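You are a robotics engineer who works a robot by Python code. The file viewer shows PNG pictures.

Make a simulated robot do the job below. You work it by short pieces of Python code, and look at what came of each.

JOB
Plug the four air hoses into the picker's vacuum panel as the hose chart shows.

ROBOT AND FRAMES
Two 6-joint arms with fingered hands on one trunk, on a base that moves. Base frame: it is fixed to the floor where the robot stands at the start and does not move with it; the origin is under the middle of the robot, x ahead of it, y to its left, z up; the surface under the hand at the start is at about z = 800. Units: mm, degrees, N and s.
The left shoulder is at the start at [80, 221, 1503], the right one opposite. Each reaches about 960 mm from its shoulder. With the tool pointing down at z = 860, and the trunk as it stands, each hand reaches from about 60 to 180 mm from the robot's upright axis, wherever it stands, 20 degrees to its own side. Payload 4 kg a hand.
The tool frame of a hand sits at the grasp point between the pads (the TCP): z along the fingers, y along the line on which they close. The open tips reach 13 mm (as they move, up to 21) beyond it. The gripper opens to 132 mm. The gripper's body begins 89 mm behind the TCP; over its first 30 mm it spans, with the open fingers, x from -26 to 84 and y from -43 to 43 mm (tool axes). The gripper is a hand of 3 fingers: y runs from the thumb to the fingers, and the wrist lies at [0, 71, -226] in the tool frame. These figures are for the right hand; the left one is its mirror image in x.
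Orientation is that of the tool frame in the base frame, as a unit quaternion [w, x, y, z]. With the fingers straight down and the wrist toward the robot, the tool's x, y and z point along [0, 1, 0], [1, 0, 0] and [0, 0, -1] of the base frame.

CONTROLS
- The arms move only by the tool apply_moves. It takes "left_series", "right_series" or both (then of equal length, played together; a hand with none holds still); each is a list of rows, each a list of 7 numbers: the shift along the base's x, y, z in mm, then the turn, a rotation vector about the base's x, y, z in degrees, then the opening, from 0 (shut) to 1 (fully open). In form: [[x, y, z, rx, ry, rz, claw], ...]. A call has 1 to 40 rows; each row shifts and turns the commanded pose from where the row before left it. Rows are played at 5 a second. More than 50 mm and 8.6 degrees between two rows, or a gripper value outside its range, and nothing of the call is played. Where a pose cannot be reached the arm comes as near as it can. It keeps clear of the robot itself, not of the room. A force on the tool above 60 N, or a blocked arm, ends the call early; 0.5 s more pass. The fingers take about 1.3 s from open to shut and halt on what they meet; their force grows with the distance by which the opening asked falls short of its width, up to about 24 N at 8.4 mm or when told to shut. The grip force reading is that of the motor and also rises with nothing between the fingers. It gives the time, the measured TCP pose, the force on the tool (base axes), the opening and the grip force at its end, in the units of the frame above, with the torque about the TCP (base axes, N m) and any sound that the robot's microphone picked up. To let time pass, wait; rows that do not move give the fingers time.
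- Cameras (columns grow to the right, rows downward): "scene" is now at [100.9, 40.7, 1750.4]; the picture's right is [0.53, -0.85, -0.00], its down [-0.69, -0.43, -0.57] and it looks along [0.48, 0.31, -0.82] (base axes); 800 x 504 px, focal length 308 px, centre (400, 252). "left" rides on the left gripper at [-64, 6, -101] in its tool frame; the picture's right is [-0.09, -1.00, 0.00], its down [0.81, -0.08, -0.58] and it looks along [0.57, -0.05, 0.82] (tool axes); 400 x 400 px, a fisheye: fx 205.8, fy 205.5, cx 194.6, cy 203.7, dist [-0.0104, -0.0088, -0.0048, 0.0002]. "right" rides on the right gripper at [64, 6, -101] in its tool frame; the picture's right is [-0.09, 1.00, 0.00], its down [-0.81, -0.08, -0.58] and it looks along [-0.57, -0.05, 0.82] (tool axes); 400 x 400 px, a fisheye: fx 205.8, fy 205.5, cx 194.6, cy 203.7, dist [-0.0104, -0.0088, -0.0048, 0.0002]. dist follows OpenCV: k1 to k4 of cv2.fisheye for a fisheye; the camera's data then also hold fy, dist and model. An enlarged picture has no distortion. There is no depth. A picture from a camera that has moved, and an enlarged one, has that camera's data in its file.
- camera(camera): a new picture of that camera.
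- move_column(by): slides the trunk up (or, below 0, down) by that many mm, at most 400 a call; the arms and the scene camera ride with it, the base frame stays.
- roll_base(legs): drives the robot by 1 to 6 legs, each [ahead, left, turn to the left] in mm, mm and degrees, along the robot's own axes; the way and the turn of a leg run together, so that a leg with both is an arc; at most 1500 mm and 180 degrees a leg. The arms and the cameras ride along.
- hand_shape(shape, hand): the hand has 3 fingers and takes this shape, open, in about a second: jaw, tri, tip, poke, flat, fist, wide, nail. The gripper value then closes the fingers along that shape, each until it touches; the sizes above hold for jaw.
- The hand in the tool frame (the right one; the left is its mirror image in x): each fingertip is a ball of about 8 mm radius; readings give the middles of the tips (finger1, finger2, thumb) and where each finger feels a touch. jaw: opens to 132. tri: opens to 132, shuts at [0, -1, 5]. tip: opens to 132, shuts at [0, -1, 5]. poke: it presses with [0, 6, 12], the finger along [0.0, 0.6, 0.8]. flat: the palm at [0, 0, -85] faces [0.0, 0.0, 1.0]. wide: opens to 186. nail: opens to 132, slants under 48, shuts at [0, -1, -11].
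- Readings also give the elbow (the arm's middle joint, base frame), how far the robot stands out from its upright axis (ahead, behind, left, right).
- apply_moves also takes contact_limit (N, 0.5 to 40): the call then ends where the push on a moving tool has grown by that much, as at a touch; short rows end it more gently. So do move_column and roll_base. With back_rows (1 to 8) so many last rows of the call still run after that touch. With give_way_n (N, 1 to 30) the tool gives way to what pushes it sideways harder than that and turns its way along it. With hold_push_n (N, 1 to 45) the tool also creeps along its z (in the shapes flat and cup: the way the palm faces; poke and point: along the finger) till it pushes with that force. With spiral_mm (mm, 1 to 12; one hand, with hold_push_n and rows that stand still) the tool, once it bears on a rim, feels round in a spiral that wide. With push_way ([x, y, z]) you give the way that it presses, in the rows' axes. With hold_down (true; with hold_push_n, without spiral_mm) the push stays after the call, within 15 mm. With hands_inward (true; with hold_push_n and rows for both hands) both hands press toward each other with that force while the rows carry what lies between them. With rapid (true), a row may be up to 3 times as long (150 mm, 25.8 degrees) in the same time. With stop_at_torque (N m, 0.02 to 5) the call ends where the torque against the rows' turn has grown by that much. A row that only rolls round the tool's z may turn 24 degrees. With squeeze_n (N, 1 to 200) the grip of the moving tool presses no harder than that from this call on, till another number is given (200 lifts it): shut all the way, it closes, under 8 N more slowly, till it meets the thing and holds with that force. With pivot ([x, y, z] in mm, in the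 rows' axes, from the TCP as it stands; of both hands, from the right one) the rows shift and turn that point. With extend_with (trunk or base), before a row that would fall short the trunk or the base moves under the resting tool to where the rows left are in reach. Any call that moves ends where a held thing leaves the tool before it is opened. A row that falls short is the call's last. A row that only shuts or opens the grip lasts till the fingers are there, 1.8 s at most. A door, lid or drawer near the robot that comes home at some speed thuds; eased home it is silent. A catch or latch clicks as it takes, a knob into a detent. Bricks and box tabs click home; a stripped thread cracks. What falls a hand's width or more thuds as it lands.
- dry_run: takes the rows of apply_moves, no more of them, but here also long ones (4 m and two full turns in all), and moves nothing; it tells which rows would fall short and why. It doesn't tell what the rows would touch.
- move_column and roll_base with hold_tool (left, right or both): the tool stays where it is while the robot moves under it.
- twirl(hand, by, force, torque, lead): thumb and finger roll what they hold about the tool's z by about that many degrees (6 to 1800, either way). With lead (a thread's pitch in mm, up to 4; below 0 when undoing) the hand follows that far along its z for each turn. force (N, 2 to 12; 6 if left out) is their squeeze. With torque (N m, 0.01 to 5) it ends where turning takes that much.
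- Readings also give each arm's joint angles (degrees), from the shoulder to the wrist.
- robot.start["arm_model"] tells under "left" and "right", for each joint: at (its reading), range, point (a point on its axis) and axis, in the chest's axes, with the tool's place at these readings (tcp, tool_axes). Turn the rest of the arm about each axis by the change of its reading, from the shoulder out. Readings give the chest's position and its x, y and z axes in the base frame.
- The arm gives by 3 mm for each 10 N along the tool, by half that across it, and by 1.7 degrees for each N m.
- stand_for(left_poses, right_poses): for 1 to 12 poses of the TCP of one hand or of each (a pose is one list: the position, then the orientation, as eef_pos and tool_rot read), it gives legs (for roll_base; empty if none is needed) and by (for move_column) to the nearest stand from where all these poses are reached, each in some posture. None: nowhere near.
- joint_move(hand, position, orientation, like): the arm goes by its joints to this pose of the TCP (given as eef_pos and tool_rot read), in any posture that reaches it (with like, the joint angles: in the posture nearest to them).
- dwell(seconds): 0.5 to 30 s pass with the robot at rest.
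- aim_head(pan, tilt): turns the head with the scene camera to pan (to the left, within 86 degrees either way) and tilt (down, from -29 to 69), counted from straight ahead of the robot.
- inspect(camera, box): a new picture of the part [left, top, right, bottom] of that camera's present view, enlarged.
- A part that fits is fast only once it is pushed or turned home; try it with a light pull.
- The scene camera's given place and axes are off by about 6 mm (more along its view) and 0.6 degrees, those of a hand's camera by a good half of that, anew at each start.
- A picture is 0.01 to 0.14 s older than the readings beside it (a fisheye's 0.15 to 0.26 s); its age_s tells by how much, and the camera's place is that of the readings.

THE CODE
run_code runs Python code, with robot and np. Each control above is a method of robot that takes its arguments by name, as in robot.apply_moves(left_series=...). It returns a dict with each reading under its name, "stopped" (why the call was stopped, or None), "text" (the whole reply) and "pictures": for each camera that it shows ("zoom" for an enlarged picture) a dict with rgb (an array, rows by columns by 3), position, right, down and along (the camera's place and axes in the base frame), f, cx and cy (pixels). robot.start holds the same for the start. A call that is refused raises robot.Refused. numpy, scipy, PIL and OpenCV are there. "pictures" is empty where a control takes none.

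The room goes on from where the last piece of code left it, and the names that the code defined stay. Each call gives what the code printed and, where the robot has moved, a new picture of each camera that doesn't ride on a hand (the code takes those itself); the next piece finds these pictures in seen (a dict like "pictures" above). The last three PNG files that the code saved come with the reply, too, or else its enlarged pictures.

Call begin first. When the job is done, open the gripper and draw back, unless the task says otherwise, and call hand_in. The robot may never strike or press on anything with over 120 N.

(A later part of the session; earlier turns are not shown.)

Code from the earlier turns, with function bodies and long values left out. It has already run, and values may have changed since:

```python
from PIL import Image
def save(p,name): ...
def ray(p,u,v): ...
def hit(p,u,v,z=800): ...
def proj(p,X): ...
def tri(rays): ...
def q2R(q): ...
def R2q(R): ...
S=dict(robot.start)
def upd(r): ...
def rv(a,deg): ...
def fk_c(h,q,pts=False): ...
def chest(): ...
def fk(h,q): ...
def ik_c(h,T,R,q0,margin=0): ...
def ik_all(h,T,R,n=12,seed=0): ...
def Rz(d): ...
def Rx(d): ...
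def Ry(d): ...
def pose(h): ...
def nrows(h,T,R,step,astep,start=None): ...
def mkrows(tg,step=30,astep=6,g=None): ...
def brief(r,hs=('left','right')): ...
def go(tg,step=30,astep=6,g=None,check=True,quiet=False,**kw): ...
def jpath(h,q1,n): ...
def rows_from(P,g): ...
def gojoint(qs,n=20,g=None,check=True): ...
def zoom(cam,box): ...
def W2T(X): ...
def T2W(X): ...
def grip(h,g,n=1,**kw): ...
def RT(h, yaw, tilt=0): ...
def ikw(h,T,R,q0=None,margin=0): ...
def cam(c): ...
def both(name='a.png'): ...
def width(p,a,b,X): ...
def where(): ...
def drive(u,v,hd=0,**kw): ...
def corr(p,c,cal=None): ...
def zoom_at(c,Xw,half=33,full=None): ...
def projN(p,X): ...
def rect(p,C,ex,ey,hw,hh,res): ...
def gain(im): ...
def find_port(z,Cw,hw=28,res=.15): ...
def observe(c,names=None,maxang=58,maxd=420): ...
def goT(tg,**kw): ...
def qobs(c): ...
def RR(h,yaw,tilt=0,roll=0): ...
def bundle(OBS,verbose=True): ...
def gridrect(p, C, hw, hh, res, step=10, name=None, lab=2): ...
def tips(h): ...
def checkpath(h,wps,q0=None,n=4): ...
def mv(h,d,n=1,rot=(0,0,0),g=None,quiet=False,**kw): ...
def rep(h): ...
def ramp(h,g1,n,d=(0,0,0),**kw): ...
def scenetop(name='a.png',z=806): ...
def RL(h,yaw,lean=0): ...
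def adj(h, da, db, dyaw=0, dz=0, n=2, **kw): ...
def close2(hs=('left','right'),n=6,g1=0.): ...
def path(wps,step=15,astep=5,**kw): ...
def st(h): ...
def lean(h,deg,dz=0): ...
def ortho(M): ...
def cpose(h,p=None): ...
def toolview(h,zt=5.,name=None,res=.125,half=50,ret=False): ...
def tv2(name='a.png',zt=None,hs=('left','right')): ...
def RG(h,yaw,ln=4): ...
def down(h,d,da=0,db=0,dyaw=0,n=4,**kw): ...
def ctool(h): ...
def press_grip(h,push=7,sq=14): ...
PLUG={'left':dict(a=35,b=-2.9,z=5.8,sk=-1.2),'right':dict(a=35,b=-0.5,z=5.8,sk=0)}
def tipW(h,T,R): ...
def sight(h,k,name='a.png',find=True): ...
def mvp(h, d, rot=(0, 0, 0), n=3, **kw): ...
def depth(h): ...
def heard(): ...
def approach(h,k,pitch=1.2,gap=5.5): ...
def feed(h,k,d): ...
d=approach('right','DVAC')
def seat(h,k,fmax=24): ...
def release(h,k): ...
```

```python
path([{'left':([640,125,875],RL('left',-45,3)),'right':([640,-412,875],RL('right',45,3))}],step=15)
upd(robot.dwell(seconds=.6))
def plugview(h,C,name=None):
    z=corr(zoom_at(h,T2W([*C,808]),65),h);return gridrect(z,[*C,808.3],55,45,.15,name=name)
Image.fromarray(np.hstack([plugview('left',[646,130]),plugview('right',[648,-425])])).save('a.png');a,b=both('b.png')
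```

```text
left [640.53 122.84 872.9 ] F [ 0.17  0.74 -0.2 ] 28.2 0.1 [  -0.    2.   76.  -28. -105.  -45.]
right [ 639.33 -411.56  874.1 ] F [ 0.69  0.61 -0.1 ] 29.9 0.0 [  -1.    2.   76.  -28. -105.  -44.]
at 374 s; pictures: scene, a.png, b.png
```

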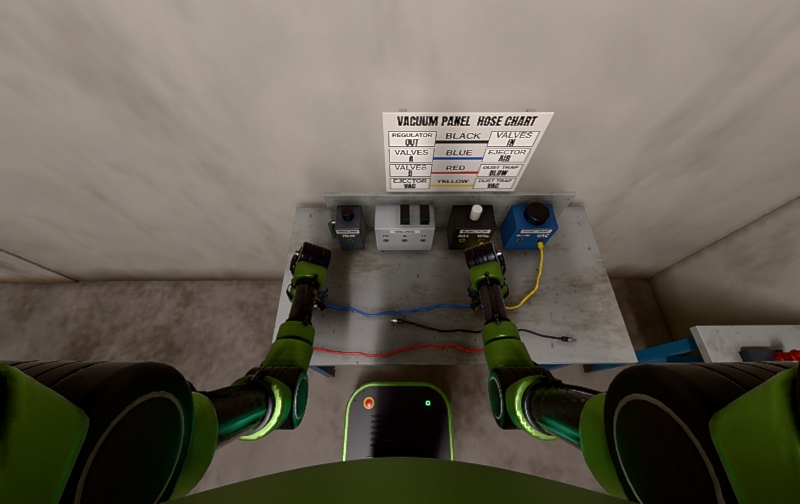

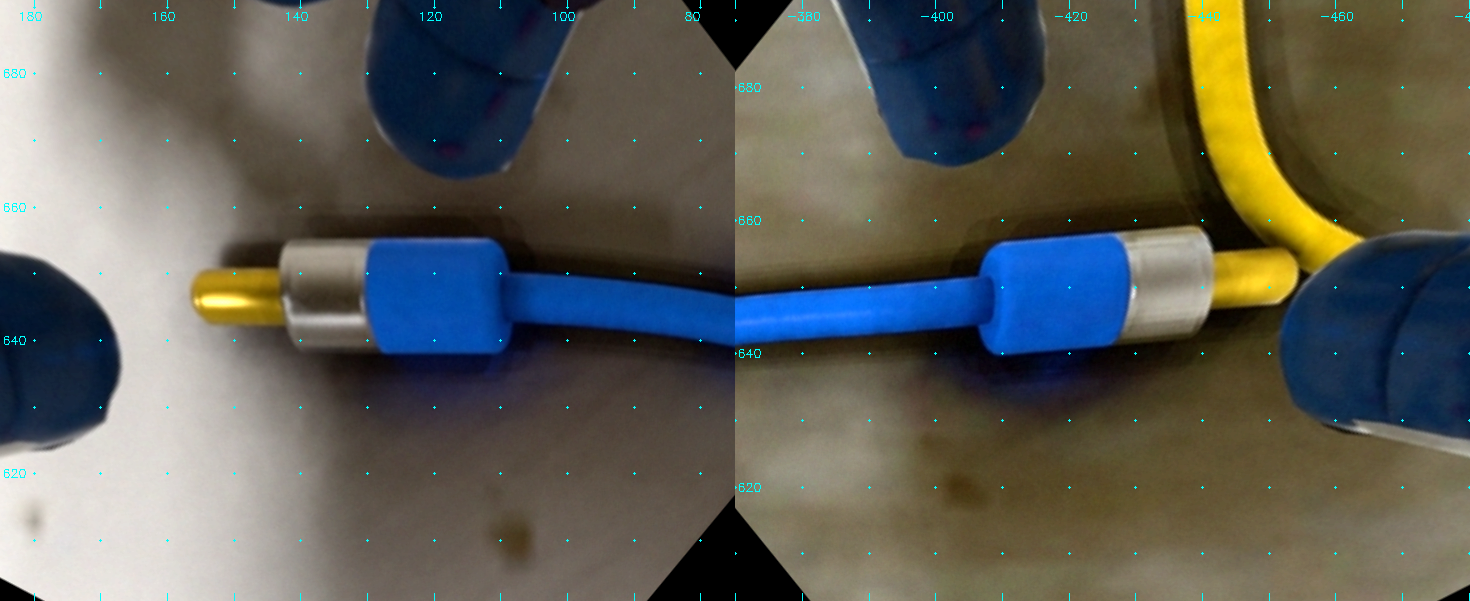

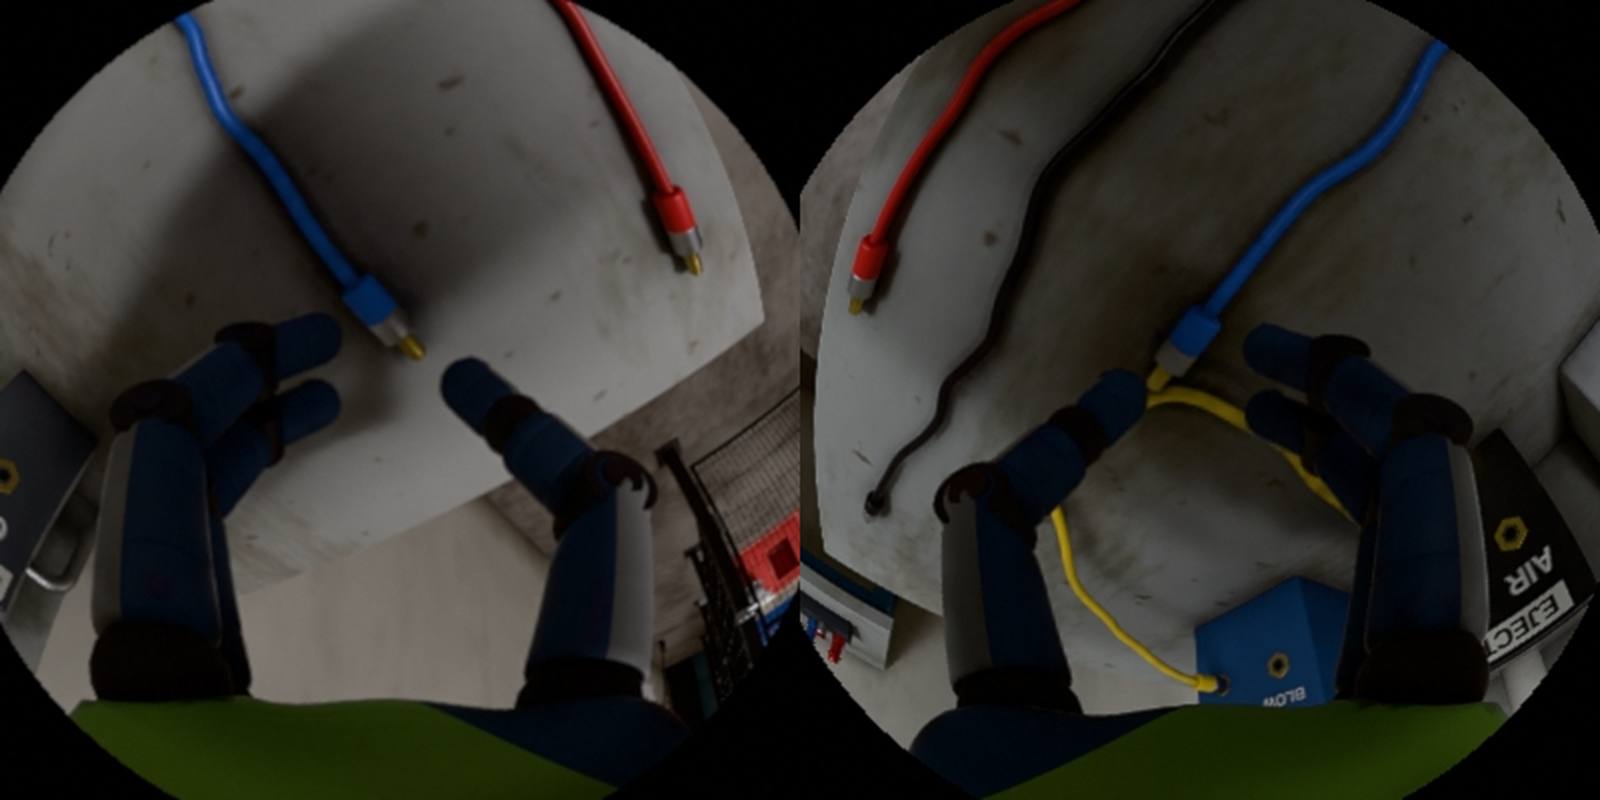

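```python
goT({'left':([646.5,121,832],RG('left',0,-1))},step=10,astep=4,g={'left':.24},quiet=True)
upd(robot.dwell(seconds=.6));i0=toolview('left',None);ctool('left')
down('left',13);upd(robot.dwell(seconds=.6));i1=toolview('left',None);ctool('left')
Image.fromarray(np.hstack([i0,i1])).save('a.png')
```

```text
left camT [645.53 122.49 834.24] z axis [-0.77 -0.14] yaw 0.25522885402103035
left camT [644.79 122.08 819.98] z axis [-0.77 -0.1 ] yaw 0.2759649109086881
at 379 s; pictures: scene, a.png
```

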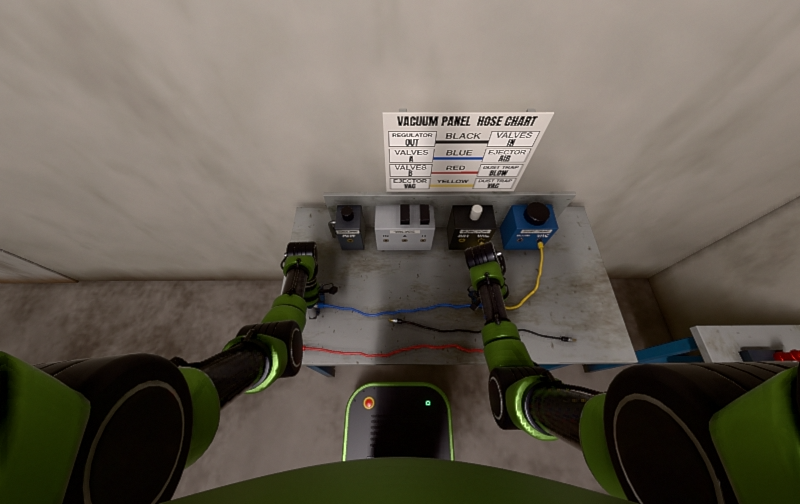

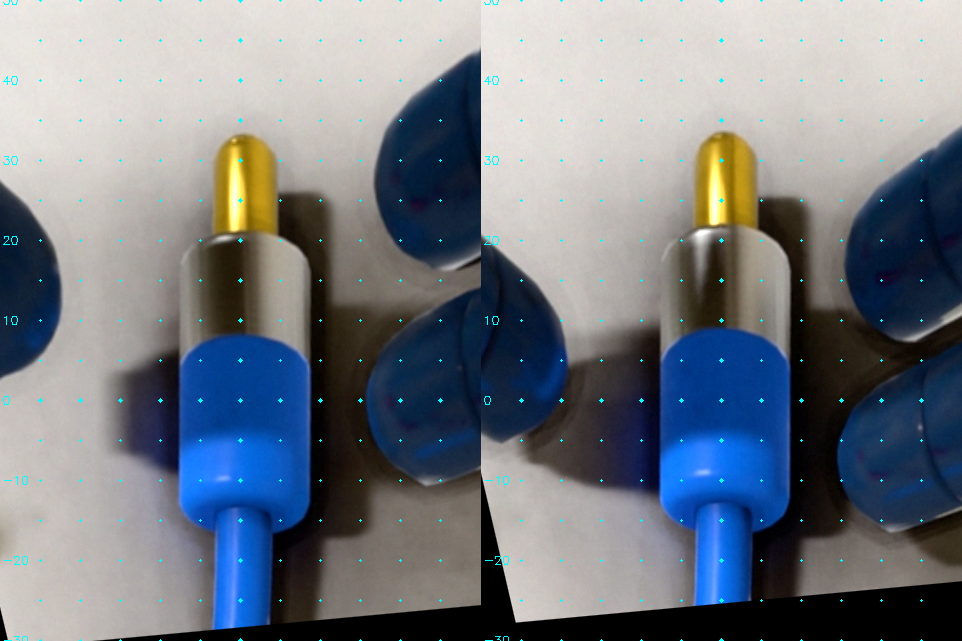

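```python
down('left',1.5,-3.2,2,n=2);upd(robot.dwell(seconds=.6));i0=toolview('left',None)
press_grip('left');i1=toolview('left',5)
mv('left',[0,0,12],4,quiet=True);upd(robot.dwell(seconds=1));st('left')
i2=toolview('left',5);Image.fromarray(np.hstack([i0,i1,i2])).save('a.png')
```

```text
left T [647.56 119.91 819.4 ] F [ 0.36 -0.02  0.3 ] Tq [-0.02  0.02  0.04] w 18.5 gf 0.1
left [647.46 120.11 814.5 ] F [-1.68 -0.26  7.7 ] w 18.8 gf 0.2 tips [[-12.8, 16.2, 4.8], [12.3, 16.6, 4.1], [0.5, -16.7, 4.0]] ['left_touch: [[-11.9, 15.3, 14.6], [11.1, 16.4, 13.4], [-1.0, -20.2, 15.6]]'] 
left [651.29 120.76 813.8 ] F [ 1.22 -0.03  3.6 ] w 14.5 gf 14.1 tips [[-12.1, 14.6, 3.6], [12.5, 14.6, 4.4], [-0.4, -13.7, 3.2]] ['left_touch: [[-11.5, 9.0, 7.2], [11.1, 8.9, 8.3], [-0.7, -7.6, 5.8]]'] 
left camT [649.26 120.49 814.75] z axis [-0.57 -0.11] yaw 0.31946908672086916
left [646.84 121.8  824.3 ] F [ 0.06 -0.42 -0.5 ] w 14.6 gf 13.9 tips [[-11.5, 13.5, 4.6], [12.5, 14.6, 4.4], [-0.4, -13.7, 3.2]] ['left_touch: [[-10.2, 8.1, 4.7], [11.5, 8.6, 5.4], [0.2, -7.7, 5.1]]']
at 387 s; pictures: scene, a.png
```

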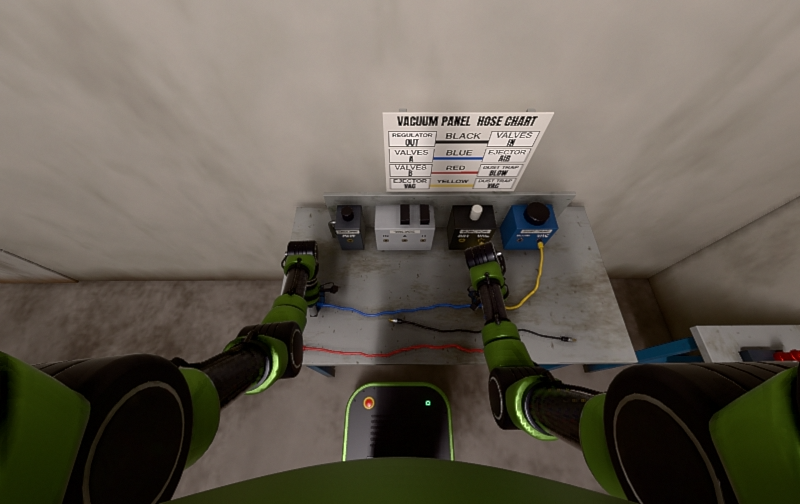

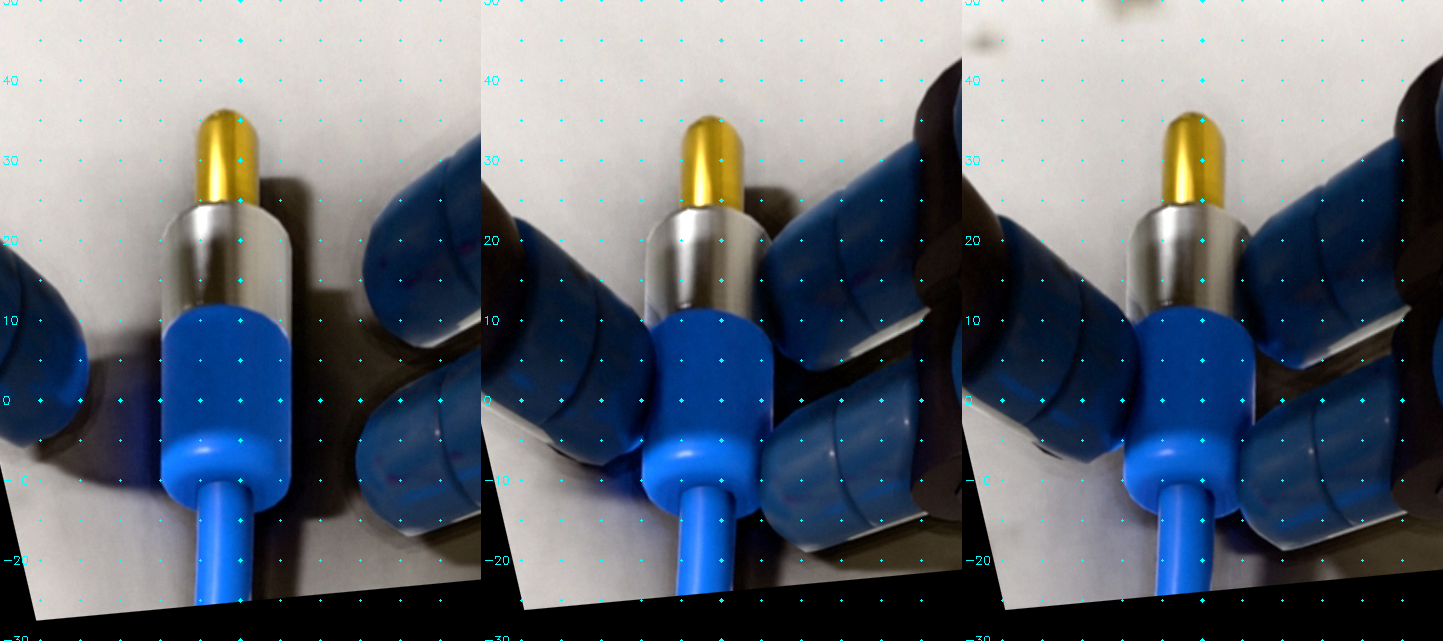

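```python
PLUG['left']=dict(a=35.7,b=-1.1,z=5.8,sk=0.9)
mv('left',[8,38,0],8,quiet=True);upd(robot.dwell(seconds=.6));st('left')
mv('right',[0,25,0],3,quiet=True);upd(robot.dwell(seconds=.6))
plugview('right',[648,-400],'a.png');
```

```text
left [654.64 158.26 824.2 ] F [-0.26 -0.18 -0.6 ] w 14.6 gf 13.7 tips [[-11.5, 13.5, 4.6], [12.5, 14.6, 4.4], [-0.4, -13.7, 3.2]] ['left_touch: [[-10.8, 7.6, 4.5], [12.5, 7.2, 5.2], [0.0, -8.6, 4.5]]']
at 392 s; pictures: scene, a.png
```

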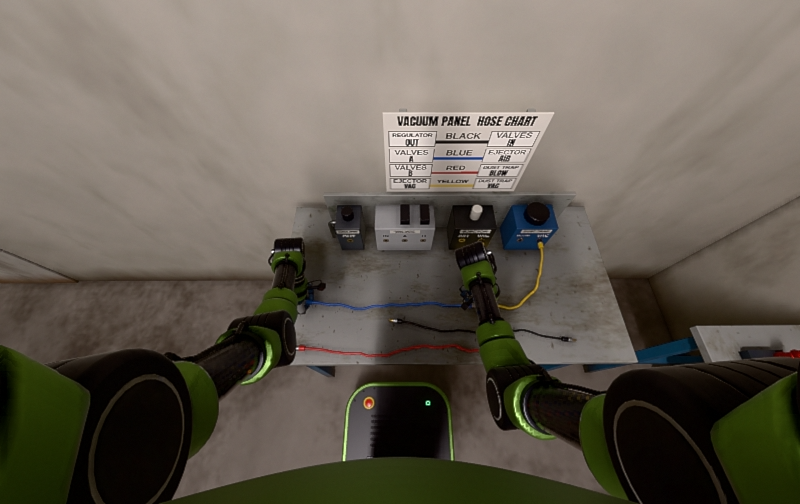

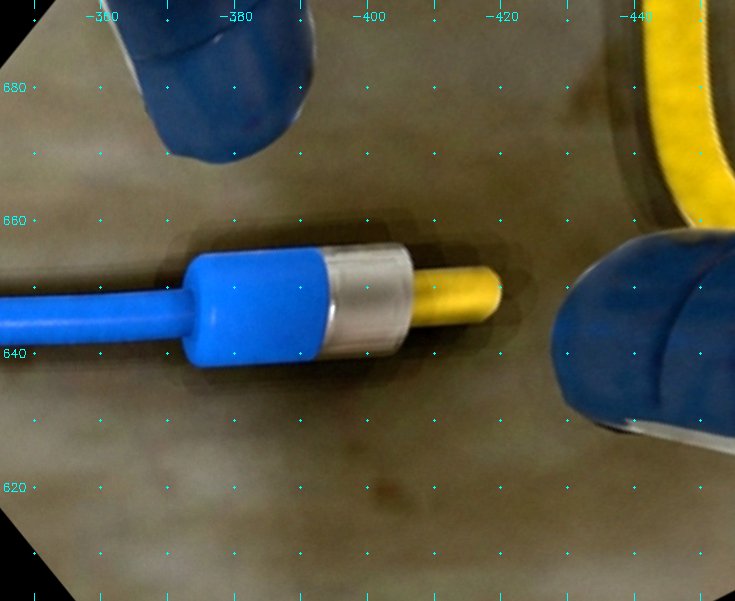

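```python
goT({'right':([647,-383.5,832],RG('right',3,-1))},step=10,astep=4,g={'right':.24},quiet=True)
down('right',13);upd(robot.dwell(seconds=.6));toolview('right',None,'a.png');ctool('right')
```

```text
right camT [ 646.54 -381.5   819.13] z axis [-0.94  0.3 ] yaw 2.876979493119406
at 396 s; pictures: scene, a.png
```

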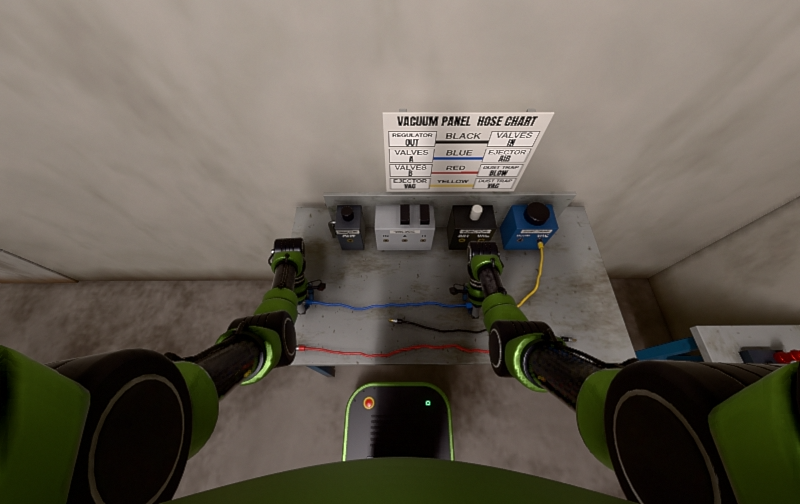

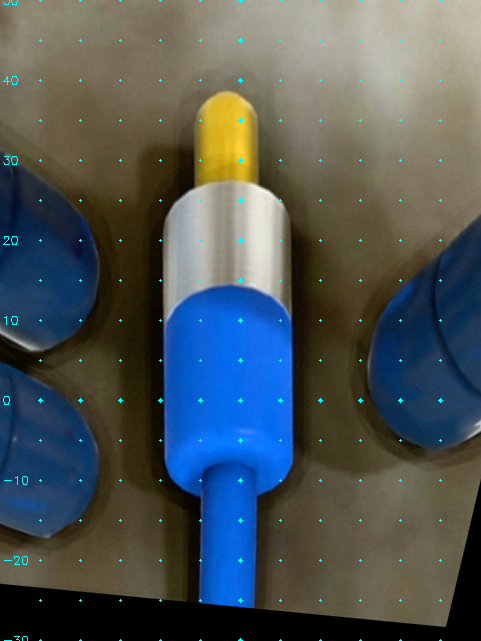

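```python
down('right',1,1.4,-0.8,n=2);upd(robot.dwell(seconds=.6));i0=toolview('right',None)
press_grip('right');i1=toolview('right',5)
mv('right',[0,0,12],4,quiet=True);upd(robot.dwell(seconds=2));st('right')
i2=toolview('right',5);i3=toolview('left',5);Image.fromarray(np.hstack([i0,i1,i2,i3])).save('a.png')
```

```text
right T [ 648.6  -384.75  817.3 ] F [ 0.76 -0.31  0.4 ] Tq [0.01 0.01 0.04] w 18.0 gf 0.0
  > left_touch: [[-10.3, 6.6, 3.9], [12.6, 8.2, 4.7], [-0.1, -8.0, 4.3]]
right [ 647.82 -384.8   815.3 ] F [-0.87 -0.85  8.  ] w 19.6 gf 0.0 tips [[11.7, 16.8, 5.2], [-11.9, 17.1, 4.8], [0.3, -18.7, 4.2]] ['right_touch: [[10.9, 14.8, 14.6], [-11.8, 16.1, 14.4], [-0.8, -19.8, 14.8]]'] 
right [ 649.67 -383.8   814.5 ] F [0.5 0.  4.2] w 14.9 gf 14.1 tips [[11.8, 14.1, 5.8], [-11.9, 13.8, 4.0], [1.3, -14.0, 3.5]] ['right_touch: [[11.5, 9.3, 8.0], [-11.7, 9.1, 6.8], [-0.2, -6.6, 5.1]]'] 
right camT [ 650.22 -384.37  814.09] z axis [-0.57  0.31] yaw 2.8124985502077546
right [ 647.18 -384.82  824.4 ] F [ 0.02  0.36 -0.1 ] w 15.2 gf 14.0 tips [[12.5, 13.6, 3.5], [-11.9, 13.8, 4.0], [1.3, -14.0, 3.5]] ['right_touch: [[11.0, 7.5, 5.3], [-12.4, 8.4, 4.7], [0.9, -8.6, 4.9]]']
at 406 s; pictures: scene, a.png
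```

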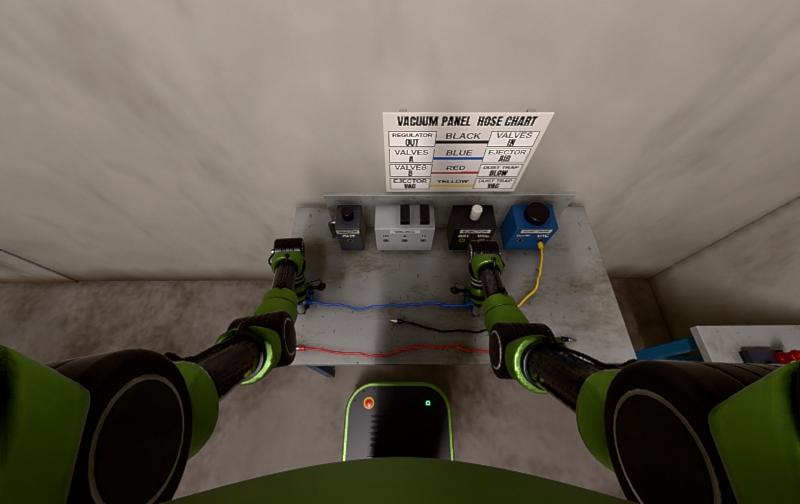

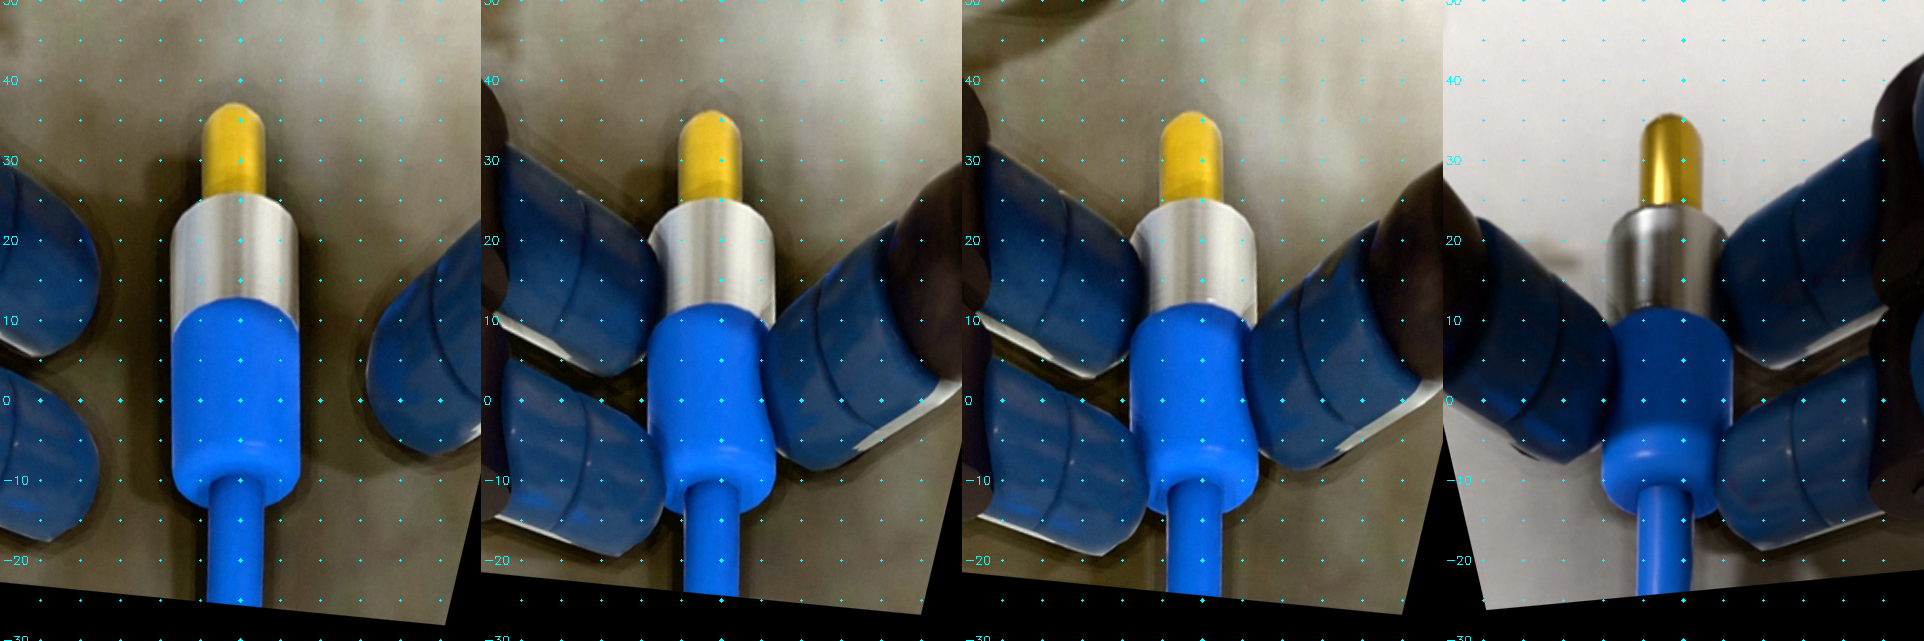

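```python
PLUG['right']=dict(a=36,b=-1.3,z=5.8,sk=-0.3)
path([{'left':([680,150,860],RL('left',-8,10)),'right':([675,-378,860],RL('right',8,10))},
      {'left':([720,130,930],RL('left',-25,21)),'right':([720,-370,930],RL('right',25,21))},
      {'left':([735,90,990],RL('left',-55,18)),'right':([735,-345,990],RL('right',55,18))},
      {'left':([735,40,1010],RL('left',-90,4)),'right':([735,-300,1010],RL('right',90,4))}],step=12,astep=4)
drive(265,-205)
upd(robot.dwell(seconds=.6));st('left');st('right');tv2('a.png',zt=5)
```

```text
left [679.17 148.92 860.4 ] F [ 1.32  0.27 -0.2 ] 14.0 14.0 [   9.    8.   68.  -10. -104.  -17.]
right [ 675.07 -377.26  858.6 ] F [ 0.26 -0.32 -0.2 ] 15.2 14.3 [   0.    8.   68.   -6. -106.   -8.]
left [721.02 130.72 930.7 ] F [ 0.29  0.9  -1.1 ] 14.0 13.4 [   4.    4.   85.  -17. -104.  -27.]
right [ 719.97 -371.54  931.1 ] F [-0.3 -0.4 -1.1] 15.2 14.0 [  -4.    4.   85.  -16. -106.  -21.]
left [734.07  91.23 987.9 ] F [ 0.8  -0.09  0.6 ] 14.0 13.8 [  -6.    4.   94.  -32. -106.  -50.]
right [ 735.86 -342.64  989.7 ] F [-0.1 -0.3 -0.3] 14.2 14.1 [ -11.    5.   92.  -31. -109.  -46.]
left [ 735.49   38.94 1012.  ] F [-0.18  0.26  0.1 ] 13.9 14.0 [ -14.    8.   92.  -41. -104.  -83.]
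right [ 735.72 -301.96 1011.1 ] F [-0.25  0.68 -0.5 ] 14.1 14.1 [ -18.   10.   90.  -41. -105.  -80.]
robot (array([ 264.84, -202.12]), -0.29999999999999716) None [ 783.27  -20.85 1011.7 ] [ 782.43 -361.34 1011.7 ]
left [ 783.92  -20.46 1011.9 ] F [ 0.32 -0.24 -0.5 ] w 13.9 gf 13.7 tips [[-11.5, 13.5, 4.6], [11.0, 12.9, 3.3], [-0.4, -13.7, 3.2]] ['left_touch: [[-11.2, 6.7, 4.9], [12.5, 8.5, 5.1], [-0.2, -8.6, 5.0]]'] 
right [ 783.62 -361.58 1010.5 ] F [ 0.49 -1.36  0.3 ] w 14.1 gf 14.0 tips [[12.5, 13.6, 3.5], [-11.9, 13.2, 3.4], [1.3, -14.0, 3.5]] ['right_touch: [[11.2, 6.7, 5.0], [-11.5, 6.5, 4.3], [0.1, -8.1, 4.5]]']
at 417 s; pictures: scene, a.png
```

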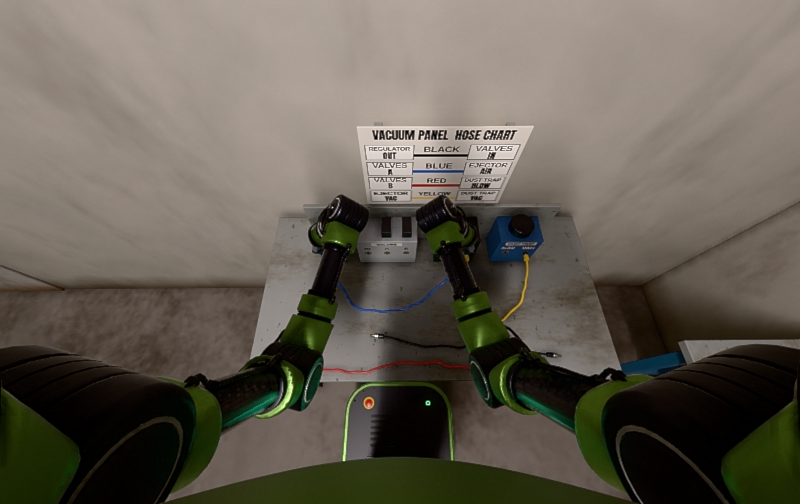

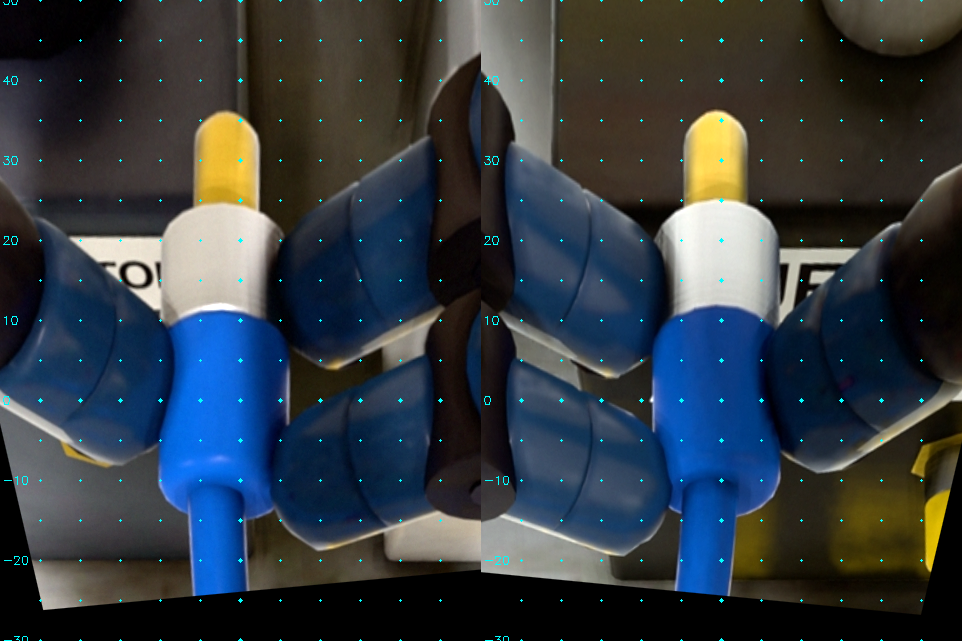

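```python
PLUG['left'].update(b=-1.7,sk=0.7);PLUG['right'].update(b=-0.7,sk=-0.3)
path([{'left':([795,-25,910],RL('left',-90,0)),'right':([797,-367,882.5],RL('right',90,0))}],step=15)
upd(robot.dwell(seconds=.7))
d=approach('right','AIR');feed('right','AIR',d)
```

```text
left [796.34 -24.   909.5 ] F [-0.69  0.75 -0.5 ] 13.9 14.0 [-14.  14.  67. -39. -92. -73.]
right [ 797.75 -367.5   882.8 ] F [0.3 0.4 0.4] 14.1 13.7 [-16.  18.  58. -38. -88. -68.]
tip [ 832.47 -367.07  877.34] dir yaw,pitch [ 0.24 -0.33]
port seen [ 861.7  -366.98  875.48] vs map [ 0.   -0.03 -0.29] score 0.64 dia 8.91 port-tip [29.23  0.09 -1.87]
tip [ 856.84 -366.53  875.3 ] dir yaw,pitch [-0.3   1.07]
port seen [ 861.7  -367.46  875.47] vs map [-0.   -0.51 -0.3 ] score 0.55 dia 8.89 port-tip [ 4.86 -0.93  0.17]
tip [ 856.37 -368.4   875.37] dir yaw,pitch [-0.27  1.  ]
port seen [ 861.7  -367.41  874.98] vs map [-0.   -0.46 -0.79] score 0.55 dia 8.95 port-tip [ 5.34  0.98 -0.39]
tip [ 855.99 -366.12  876.34] dir yaw,pitch [-0.3   1.15]
port seen [ 861.7  -366.26  876.42] vs map [-0.    0.7   0.65] score 0.57 dia 8.92 port-tip [ 5.71 -0.13  0.09]
fed [ 869.45 -366.59  874.48] [-4.24 -0.36  0.7 ] None
tip [ 869.45 -366.59  874.48] dir yaw,pitch [-0.36  1.01]
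at 428 s; pictures: scene, a.png, b.png
```

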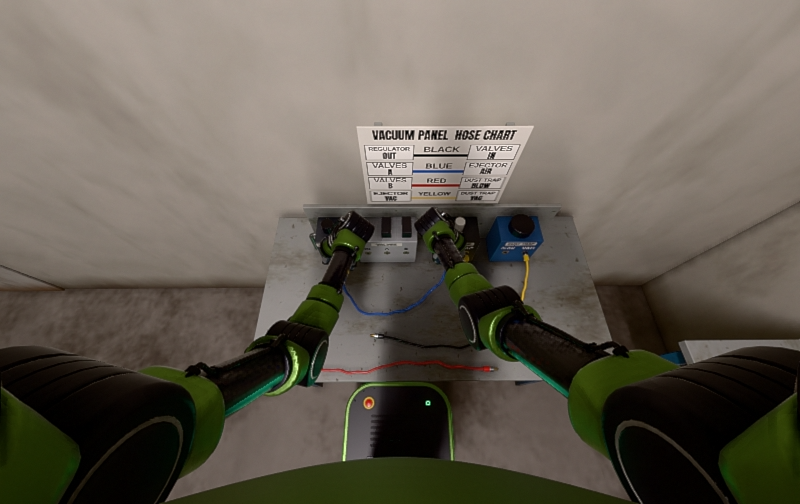

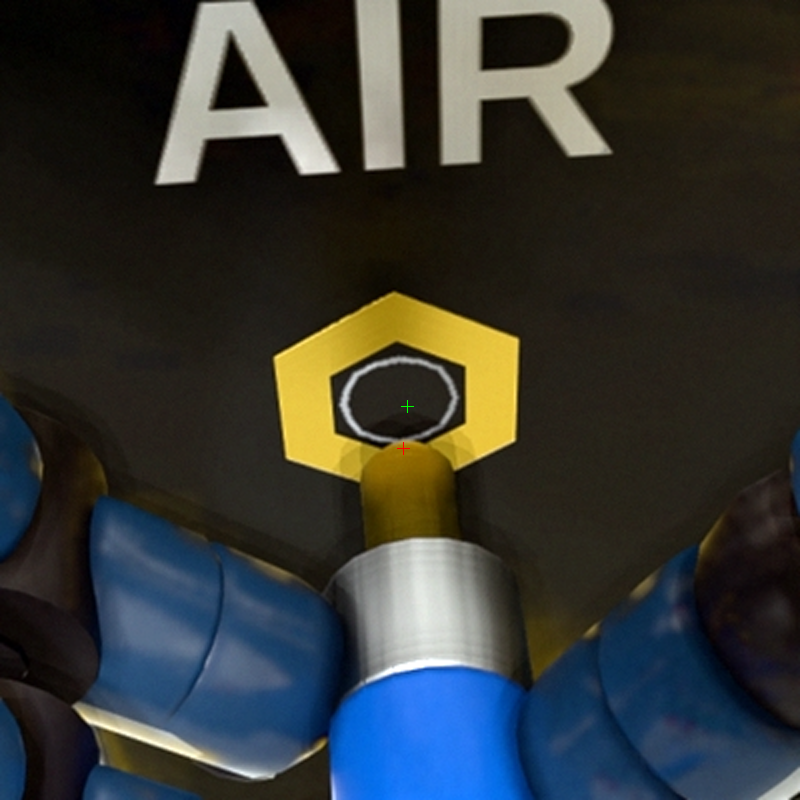

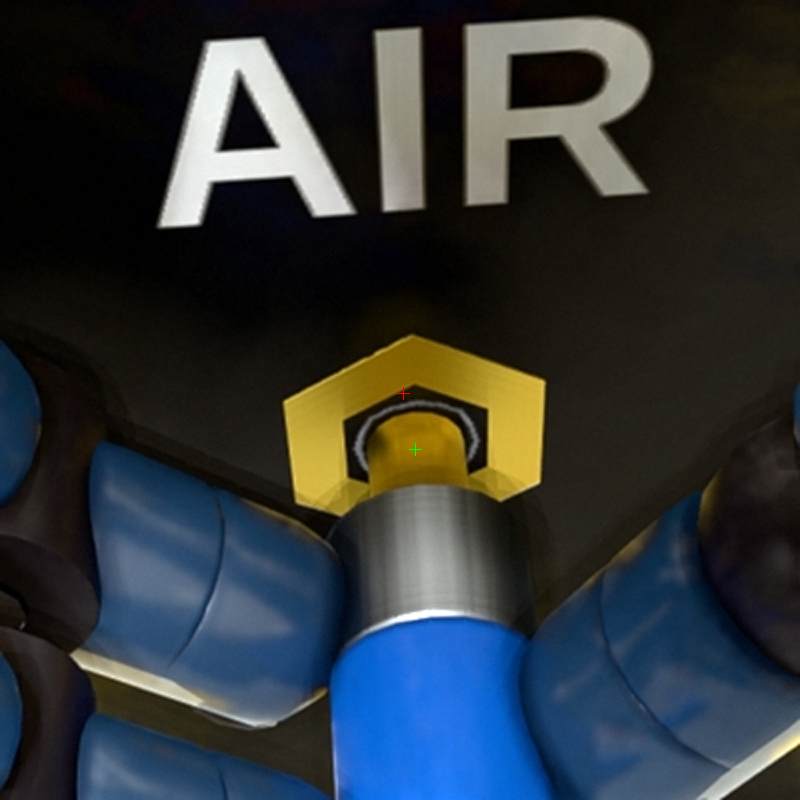

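```python
ok=seat('right','AIR');print(ok)
```

```text
0 [ 872.72 -366.37  874.06] [-2.91 -1.09 -0.6 ] [] 
1 [ 873.   -366.54  873.62] [-6.02 -0.42  1.4 ] [] 
2 [ 872.59 -367.45  874.97] [-9.15 -0.97  1.6 ] [] 
3 [ 873.31 -367.34  874.13] [-12.62  -0.29   3.1 ] [] 
4 [ 873.57 -366.26  873.54] [-13.17   0.49   4.4 ] [] 
5 [ 873.23 -367.67  873.6 ] [-15.74   0.02   4.4 ] [] 
6 [ 873.44 -367.62  873.54] [-15.69   0.6    5.4 ] [] 
7 [ 876.11 -368.03  872.69] [-19.66  -0.08   5.7 ] [] 
8 [ 877.16 -367.36  873.91] [-16.67   0.45   4.6 ] [] 
9 [ 877.45 -367.27  873.77] [-21.66  -1.96   7.7 ] [] 
10 [ 878.96 -367.67  873.11] [-23.86  -2.08   7.3 ] [] 
False
at 442 s; pictures: scene, a.png
```

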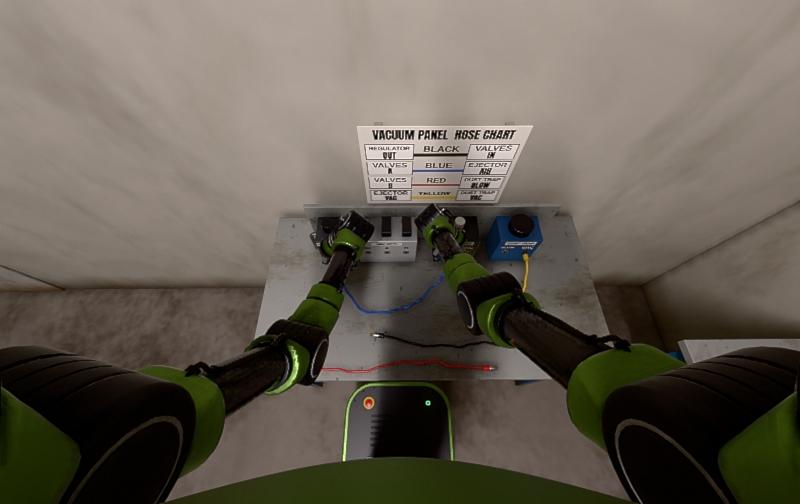

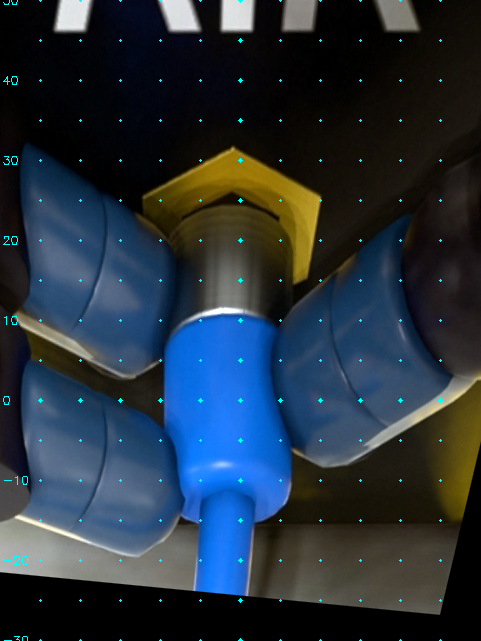

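```python
st('right');print(W2T(S['right_torque']));ctool('right')
for i in range(3):
    F=W2T(S['right_contact_force'])
    mv('right',[0,F[1]*.15,min(1.2,F[2]*.25)],2,quiet=True);hd=heard();upd(robot.dwell(seconds=.5));print(depth('right'),W2T(S['right_contact_force']),W2T(S['right_torque']),hd+heard(),S['right_touch'])
    if hd or heard(): break
toolview('right',5,'a.png');
```

```text
right [ 842.91 -369.03  878.5 ] F [-23.86  -2.08   7.3 ] w 14.8 gf 24.3 tips [[12.4, 13.7, 5.0], [-11.6, 13.9, 3.7], [-0.2, -13.6, 2.1]] ['right_touch: [[11.2, 9.5, 4.3], [-12.8, 9.5, 4.4], [-0.7, -6.4, 4.4]]'] 
[-0.02 -0.17  0.24]
right camT [ 842.89 -368.22  878.42] z axis [ 0.78 -0.3 ] yaw 89.80975741968149
[ 879.14 -367.87  873.25] [-23.41   0.57   4.8 ] [-0.03 -0.24  0.31] [] [[11.2, 9.6, 4.8], [-11.9, 9.0, 4.5], [0.3, -6.4, 4.0]]
[ 879.14 -367.76  873.42] [-21.25   0.47   2.5 ] [-0.03 -0.25  0.28] [] [[12.5, 8.8, 5.1], [-12.7, 8.8, 4.9], [0.7, -7.4, 4.0]]
[ 879.07 -367.98  873.59] [-20.41   0.6    0.1 ] [-0.08 -0.2   0.3 ] [] [[12.3, 8.9, 5.2], [-12.2, 8.8, 4.9], [-0.3, -6.9, 4.1]]
at 446 s; pictures: scene, a.png
```

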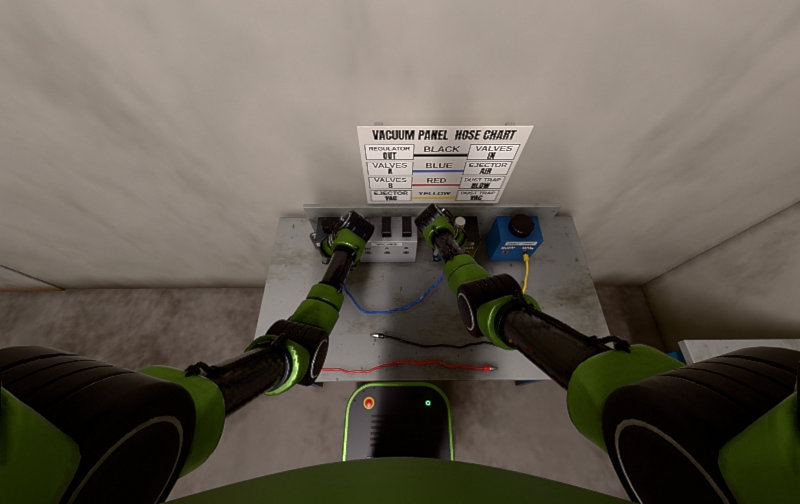

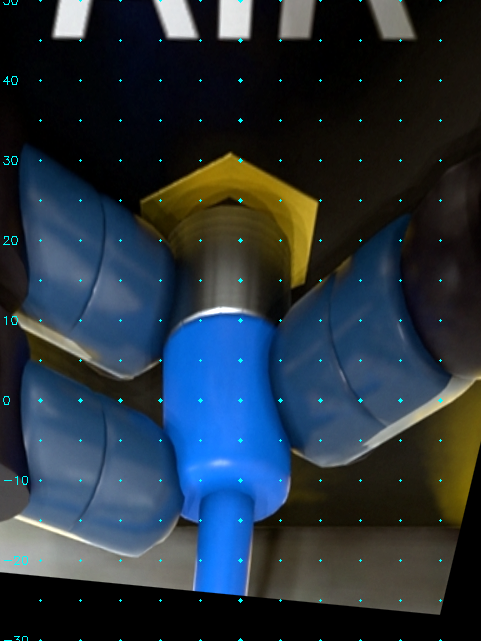

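```python
mv('right',[-7,0,0],4,quiet=True);upd(robot.dwell(seconds=.5));st('right')
ramp('right',0.18,3);upd(robot.dwell(seconds=.6));st('right');ctool('right')
i0=toolview('right',5.8,half=45)
mv('right',[-3,0,1.5],2,quiet=True);upd(robot.dwell(seconds=.7));st('right');ctool('right')
i1=toolview('right',5.8,half=45);Image.fromarray(np.hstack([i0,i1])).save('a.png')
```

```text
right [ 843.15 -369.21  880.  ] F [-8.21  0.82 -3.2 ] w 14.6 gf 24.0 tips [[12.4, 13.7, 5.0], [-11.3, 13.5, 4.7], [0.6, -12.0, 2.3]] ['right_touch: [[10.6, 9.8, 5.5], [-11.9, 9.8, 5.6], [0.0, -7.2, 3.9]]'] 
right T [ 842.82 -369.34  879.7 ] F [-2.09 -0.82 -0.4 ] Tq [ 0.04 -0.05  0.05] w 22.7 gf 0.1
  > left_touch: [[-11.4, 7.8, 5.3], [11.7, 8.2, 5.0], [-0.5, -7.8, 5.0]]
  > right_touch: [-, [-20.3, 34.9, -12.8], -]
right [ 842.87 -369.25  879.8 ] F [-2.27 -0.56  0.9 ] w 23.1 gf 0.0 tips [[12.1, 17.6, 5.3], [-12.3, 18.7, 4.7], [0.1, -15.8, 2.2]] ['right_touch: [-, [-19.1, 35.9, -12.2], -]'] 
right camT [ 840.91 -368.71  880.55] z axis [ 0.97 -0.38] yaw 90.0757664219899
right [ 842.75 -368.42  883.8 ] F [-1.84 -0.14 -1.  ] w 22.7 gf 0.1 tips [[12.1, 17.6, 5.3], [-12.2, 18.2, 4.6], [0.1, -15.8, 2.2]] ['right_touch: [-, [-19.3, 34.8, -10.5], -]'] 
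right camT [ 842.11 -367.03  883.52] z axis [1.43 0.1 ] yaw 89.6741146393722
at 452 s; pictures: scene, a.png
```

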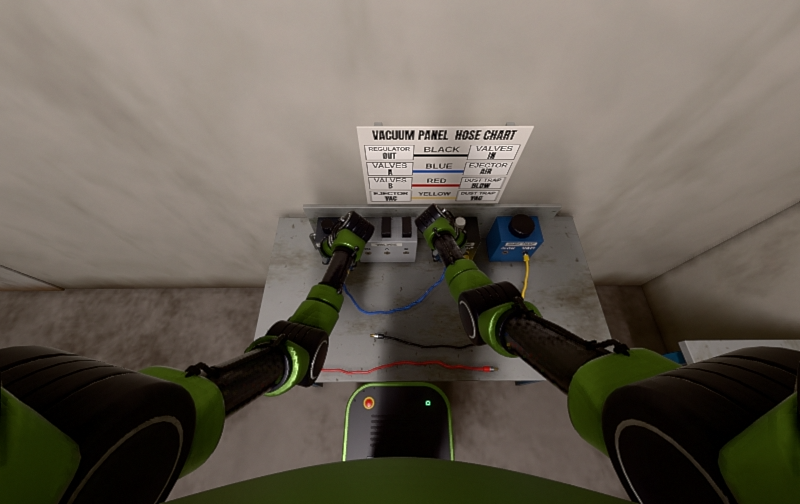

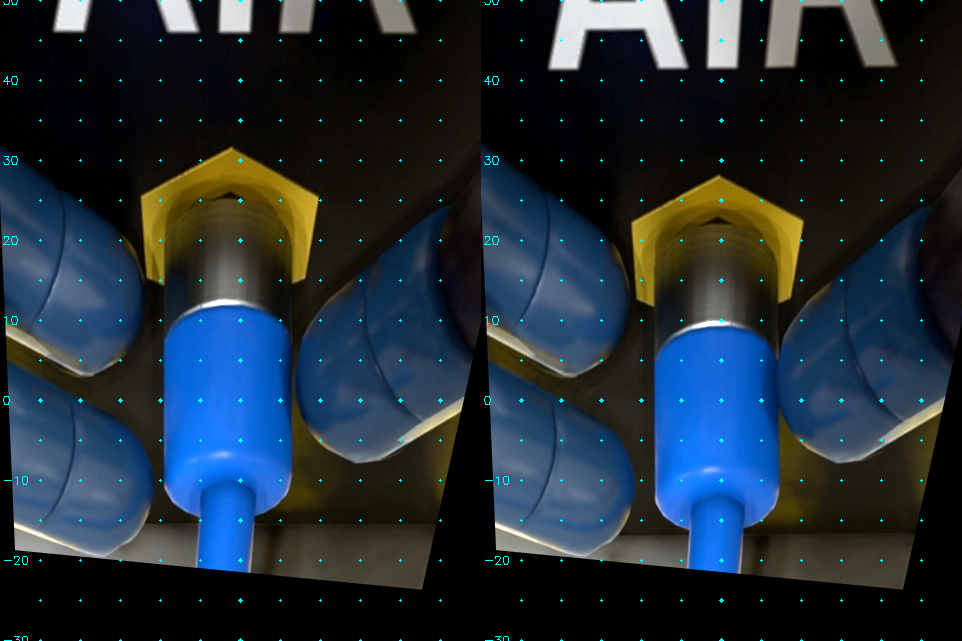

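```python
mv('right',[-3.2,0,-1.6],2,quiet=True);upd(robot.dwell(seconds=.8));st('right');ctool('right')
toolview('right',5.8,'a.png',half=45);
```

```text
right [ 840.54 -367.54  884.8 ] F [-0.5  0.5 -0.4] w 24.7 gf 0.0 tips [[11.8, 19.9, 5.1], [-11.9, 19.9, 4.7], [0.2, -21.1, 4.0]] [] 
right camT [ 837.66 -366.56  884.33] z axis [1.43 0.11] yaw 89.61367399189075
at 455 s; pictures: scene, a.png
```

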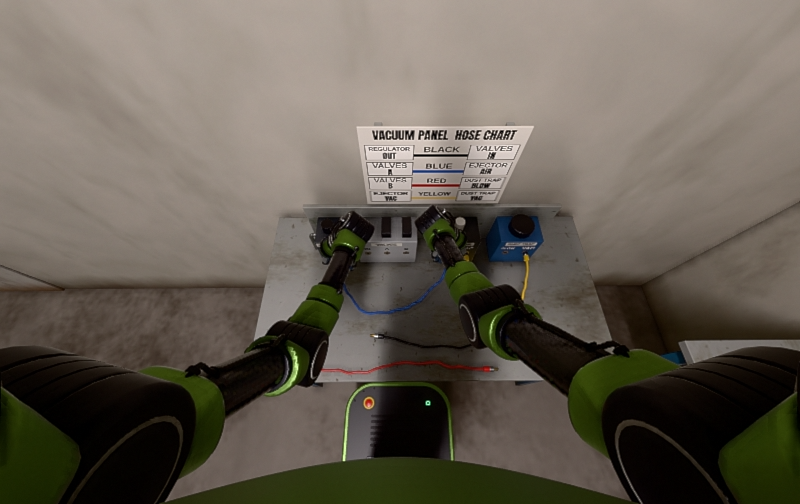

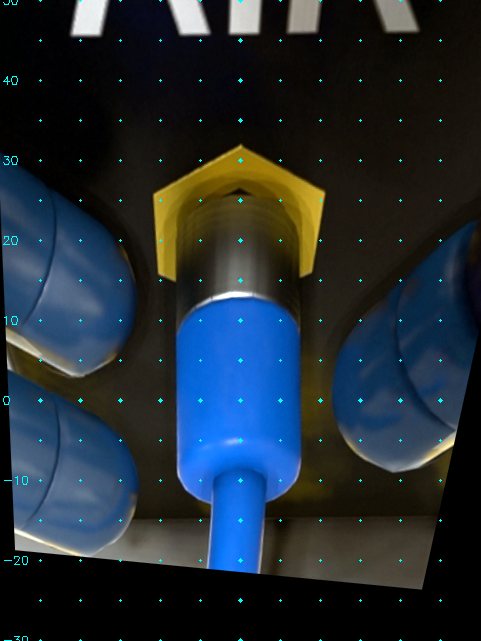

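```python
mv('right',[1.6,0,-3.2],2,quiet=True);upd(robot.dwell(seconds=.8));st('right');ctool('right')
i0=toolview('right',5.8,half=45)
ramp('right',0.,4,squeeze_n=14);upd(robot.dwell(seconds=.8));st('right');ctool('right');print(heard())
i1=toolview('right',5.8,half=45);Image.fromarray(np.hstack([i0,i1])).save('a.png')
```

```text
right [ 841.61 -366.59  879.6 ] F [-0.85 -0.99  0.4 ] w 24.7 gf 0.0 tips [[11.8, 19.9, 5.1], [-11.9, 19.9, 4.7], [0.2, -21.1, 4.0]] [] 
right camT [ 839.19 -368.18  879.96] z axis [1.38 0.17] yaw 89.57723199496078
right T [ 841.49 -366.75  879.7 ] F [0.54 0.23 0.9 ] Tq [ 0.03  0.05 -0.03] w 17.3 gf 14.8
  > left_touch: [[-11.2, 7.9, 5.3], [12.2, 7.3, 4.7], [0.7, -8.2, 5.1]]
  > right_touch: [[11.1, 8.0, 4.8], [-11.3, 8.6, 3.6], [0.1, -8.1, 4.1]]
right [ 841.49 -366.75  879.7 ] F [-1.25 -1.19 -0.1 ] w 17.0 gf 14.1 tips [[11.8, 13.4, 3.6], [-11.7, 14.6, 4.0], [-0.2, -14.1, 2.3]] ['right_touch: [[10.6, 7.4, 5.1], [-11.6, 8.2, 4.3], [-0.1, -7.8, 3.2]]'] 
right camT [ 839.03 -368.36  880.13] z axis [1.36 0.17] yaw 89.5587222521215
[]
at 458 s; pictures: scene, a.png
```

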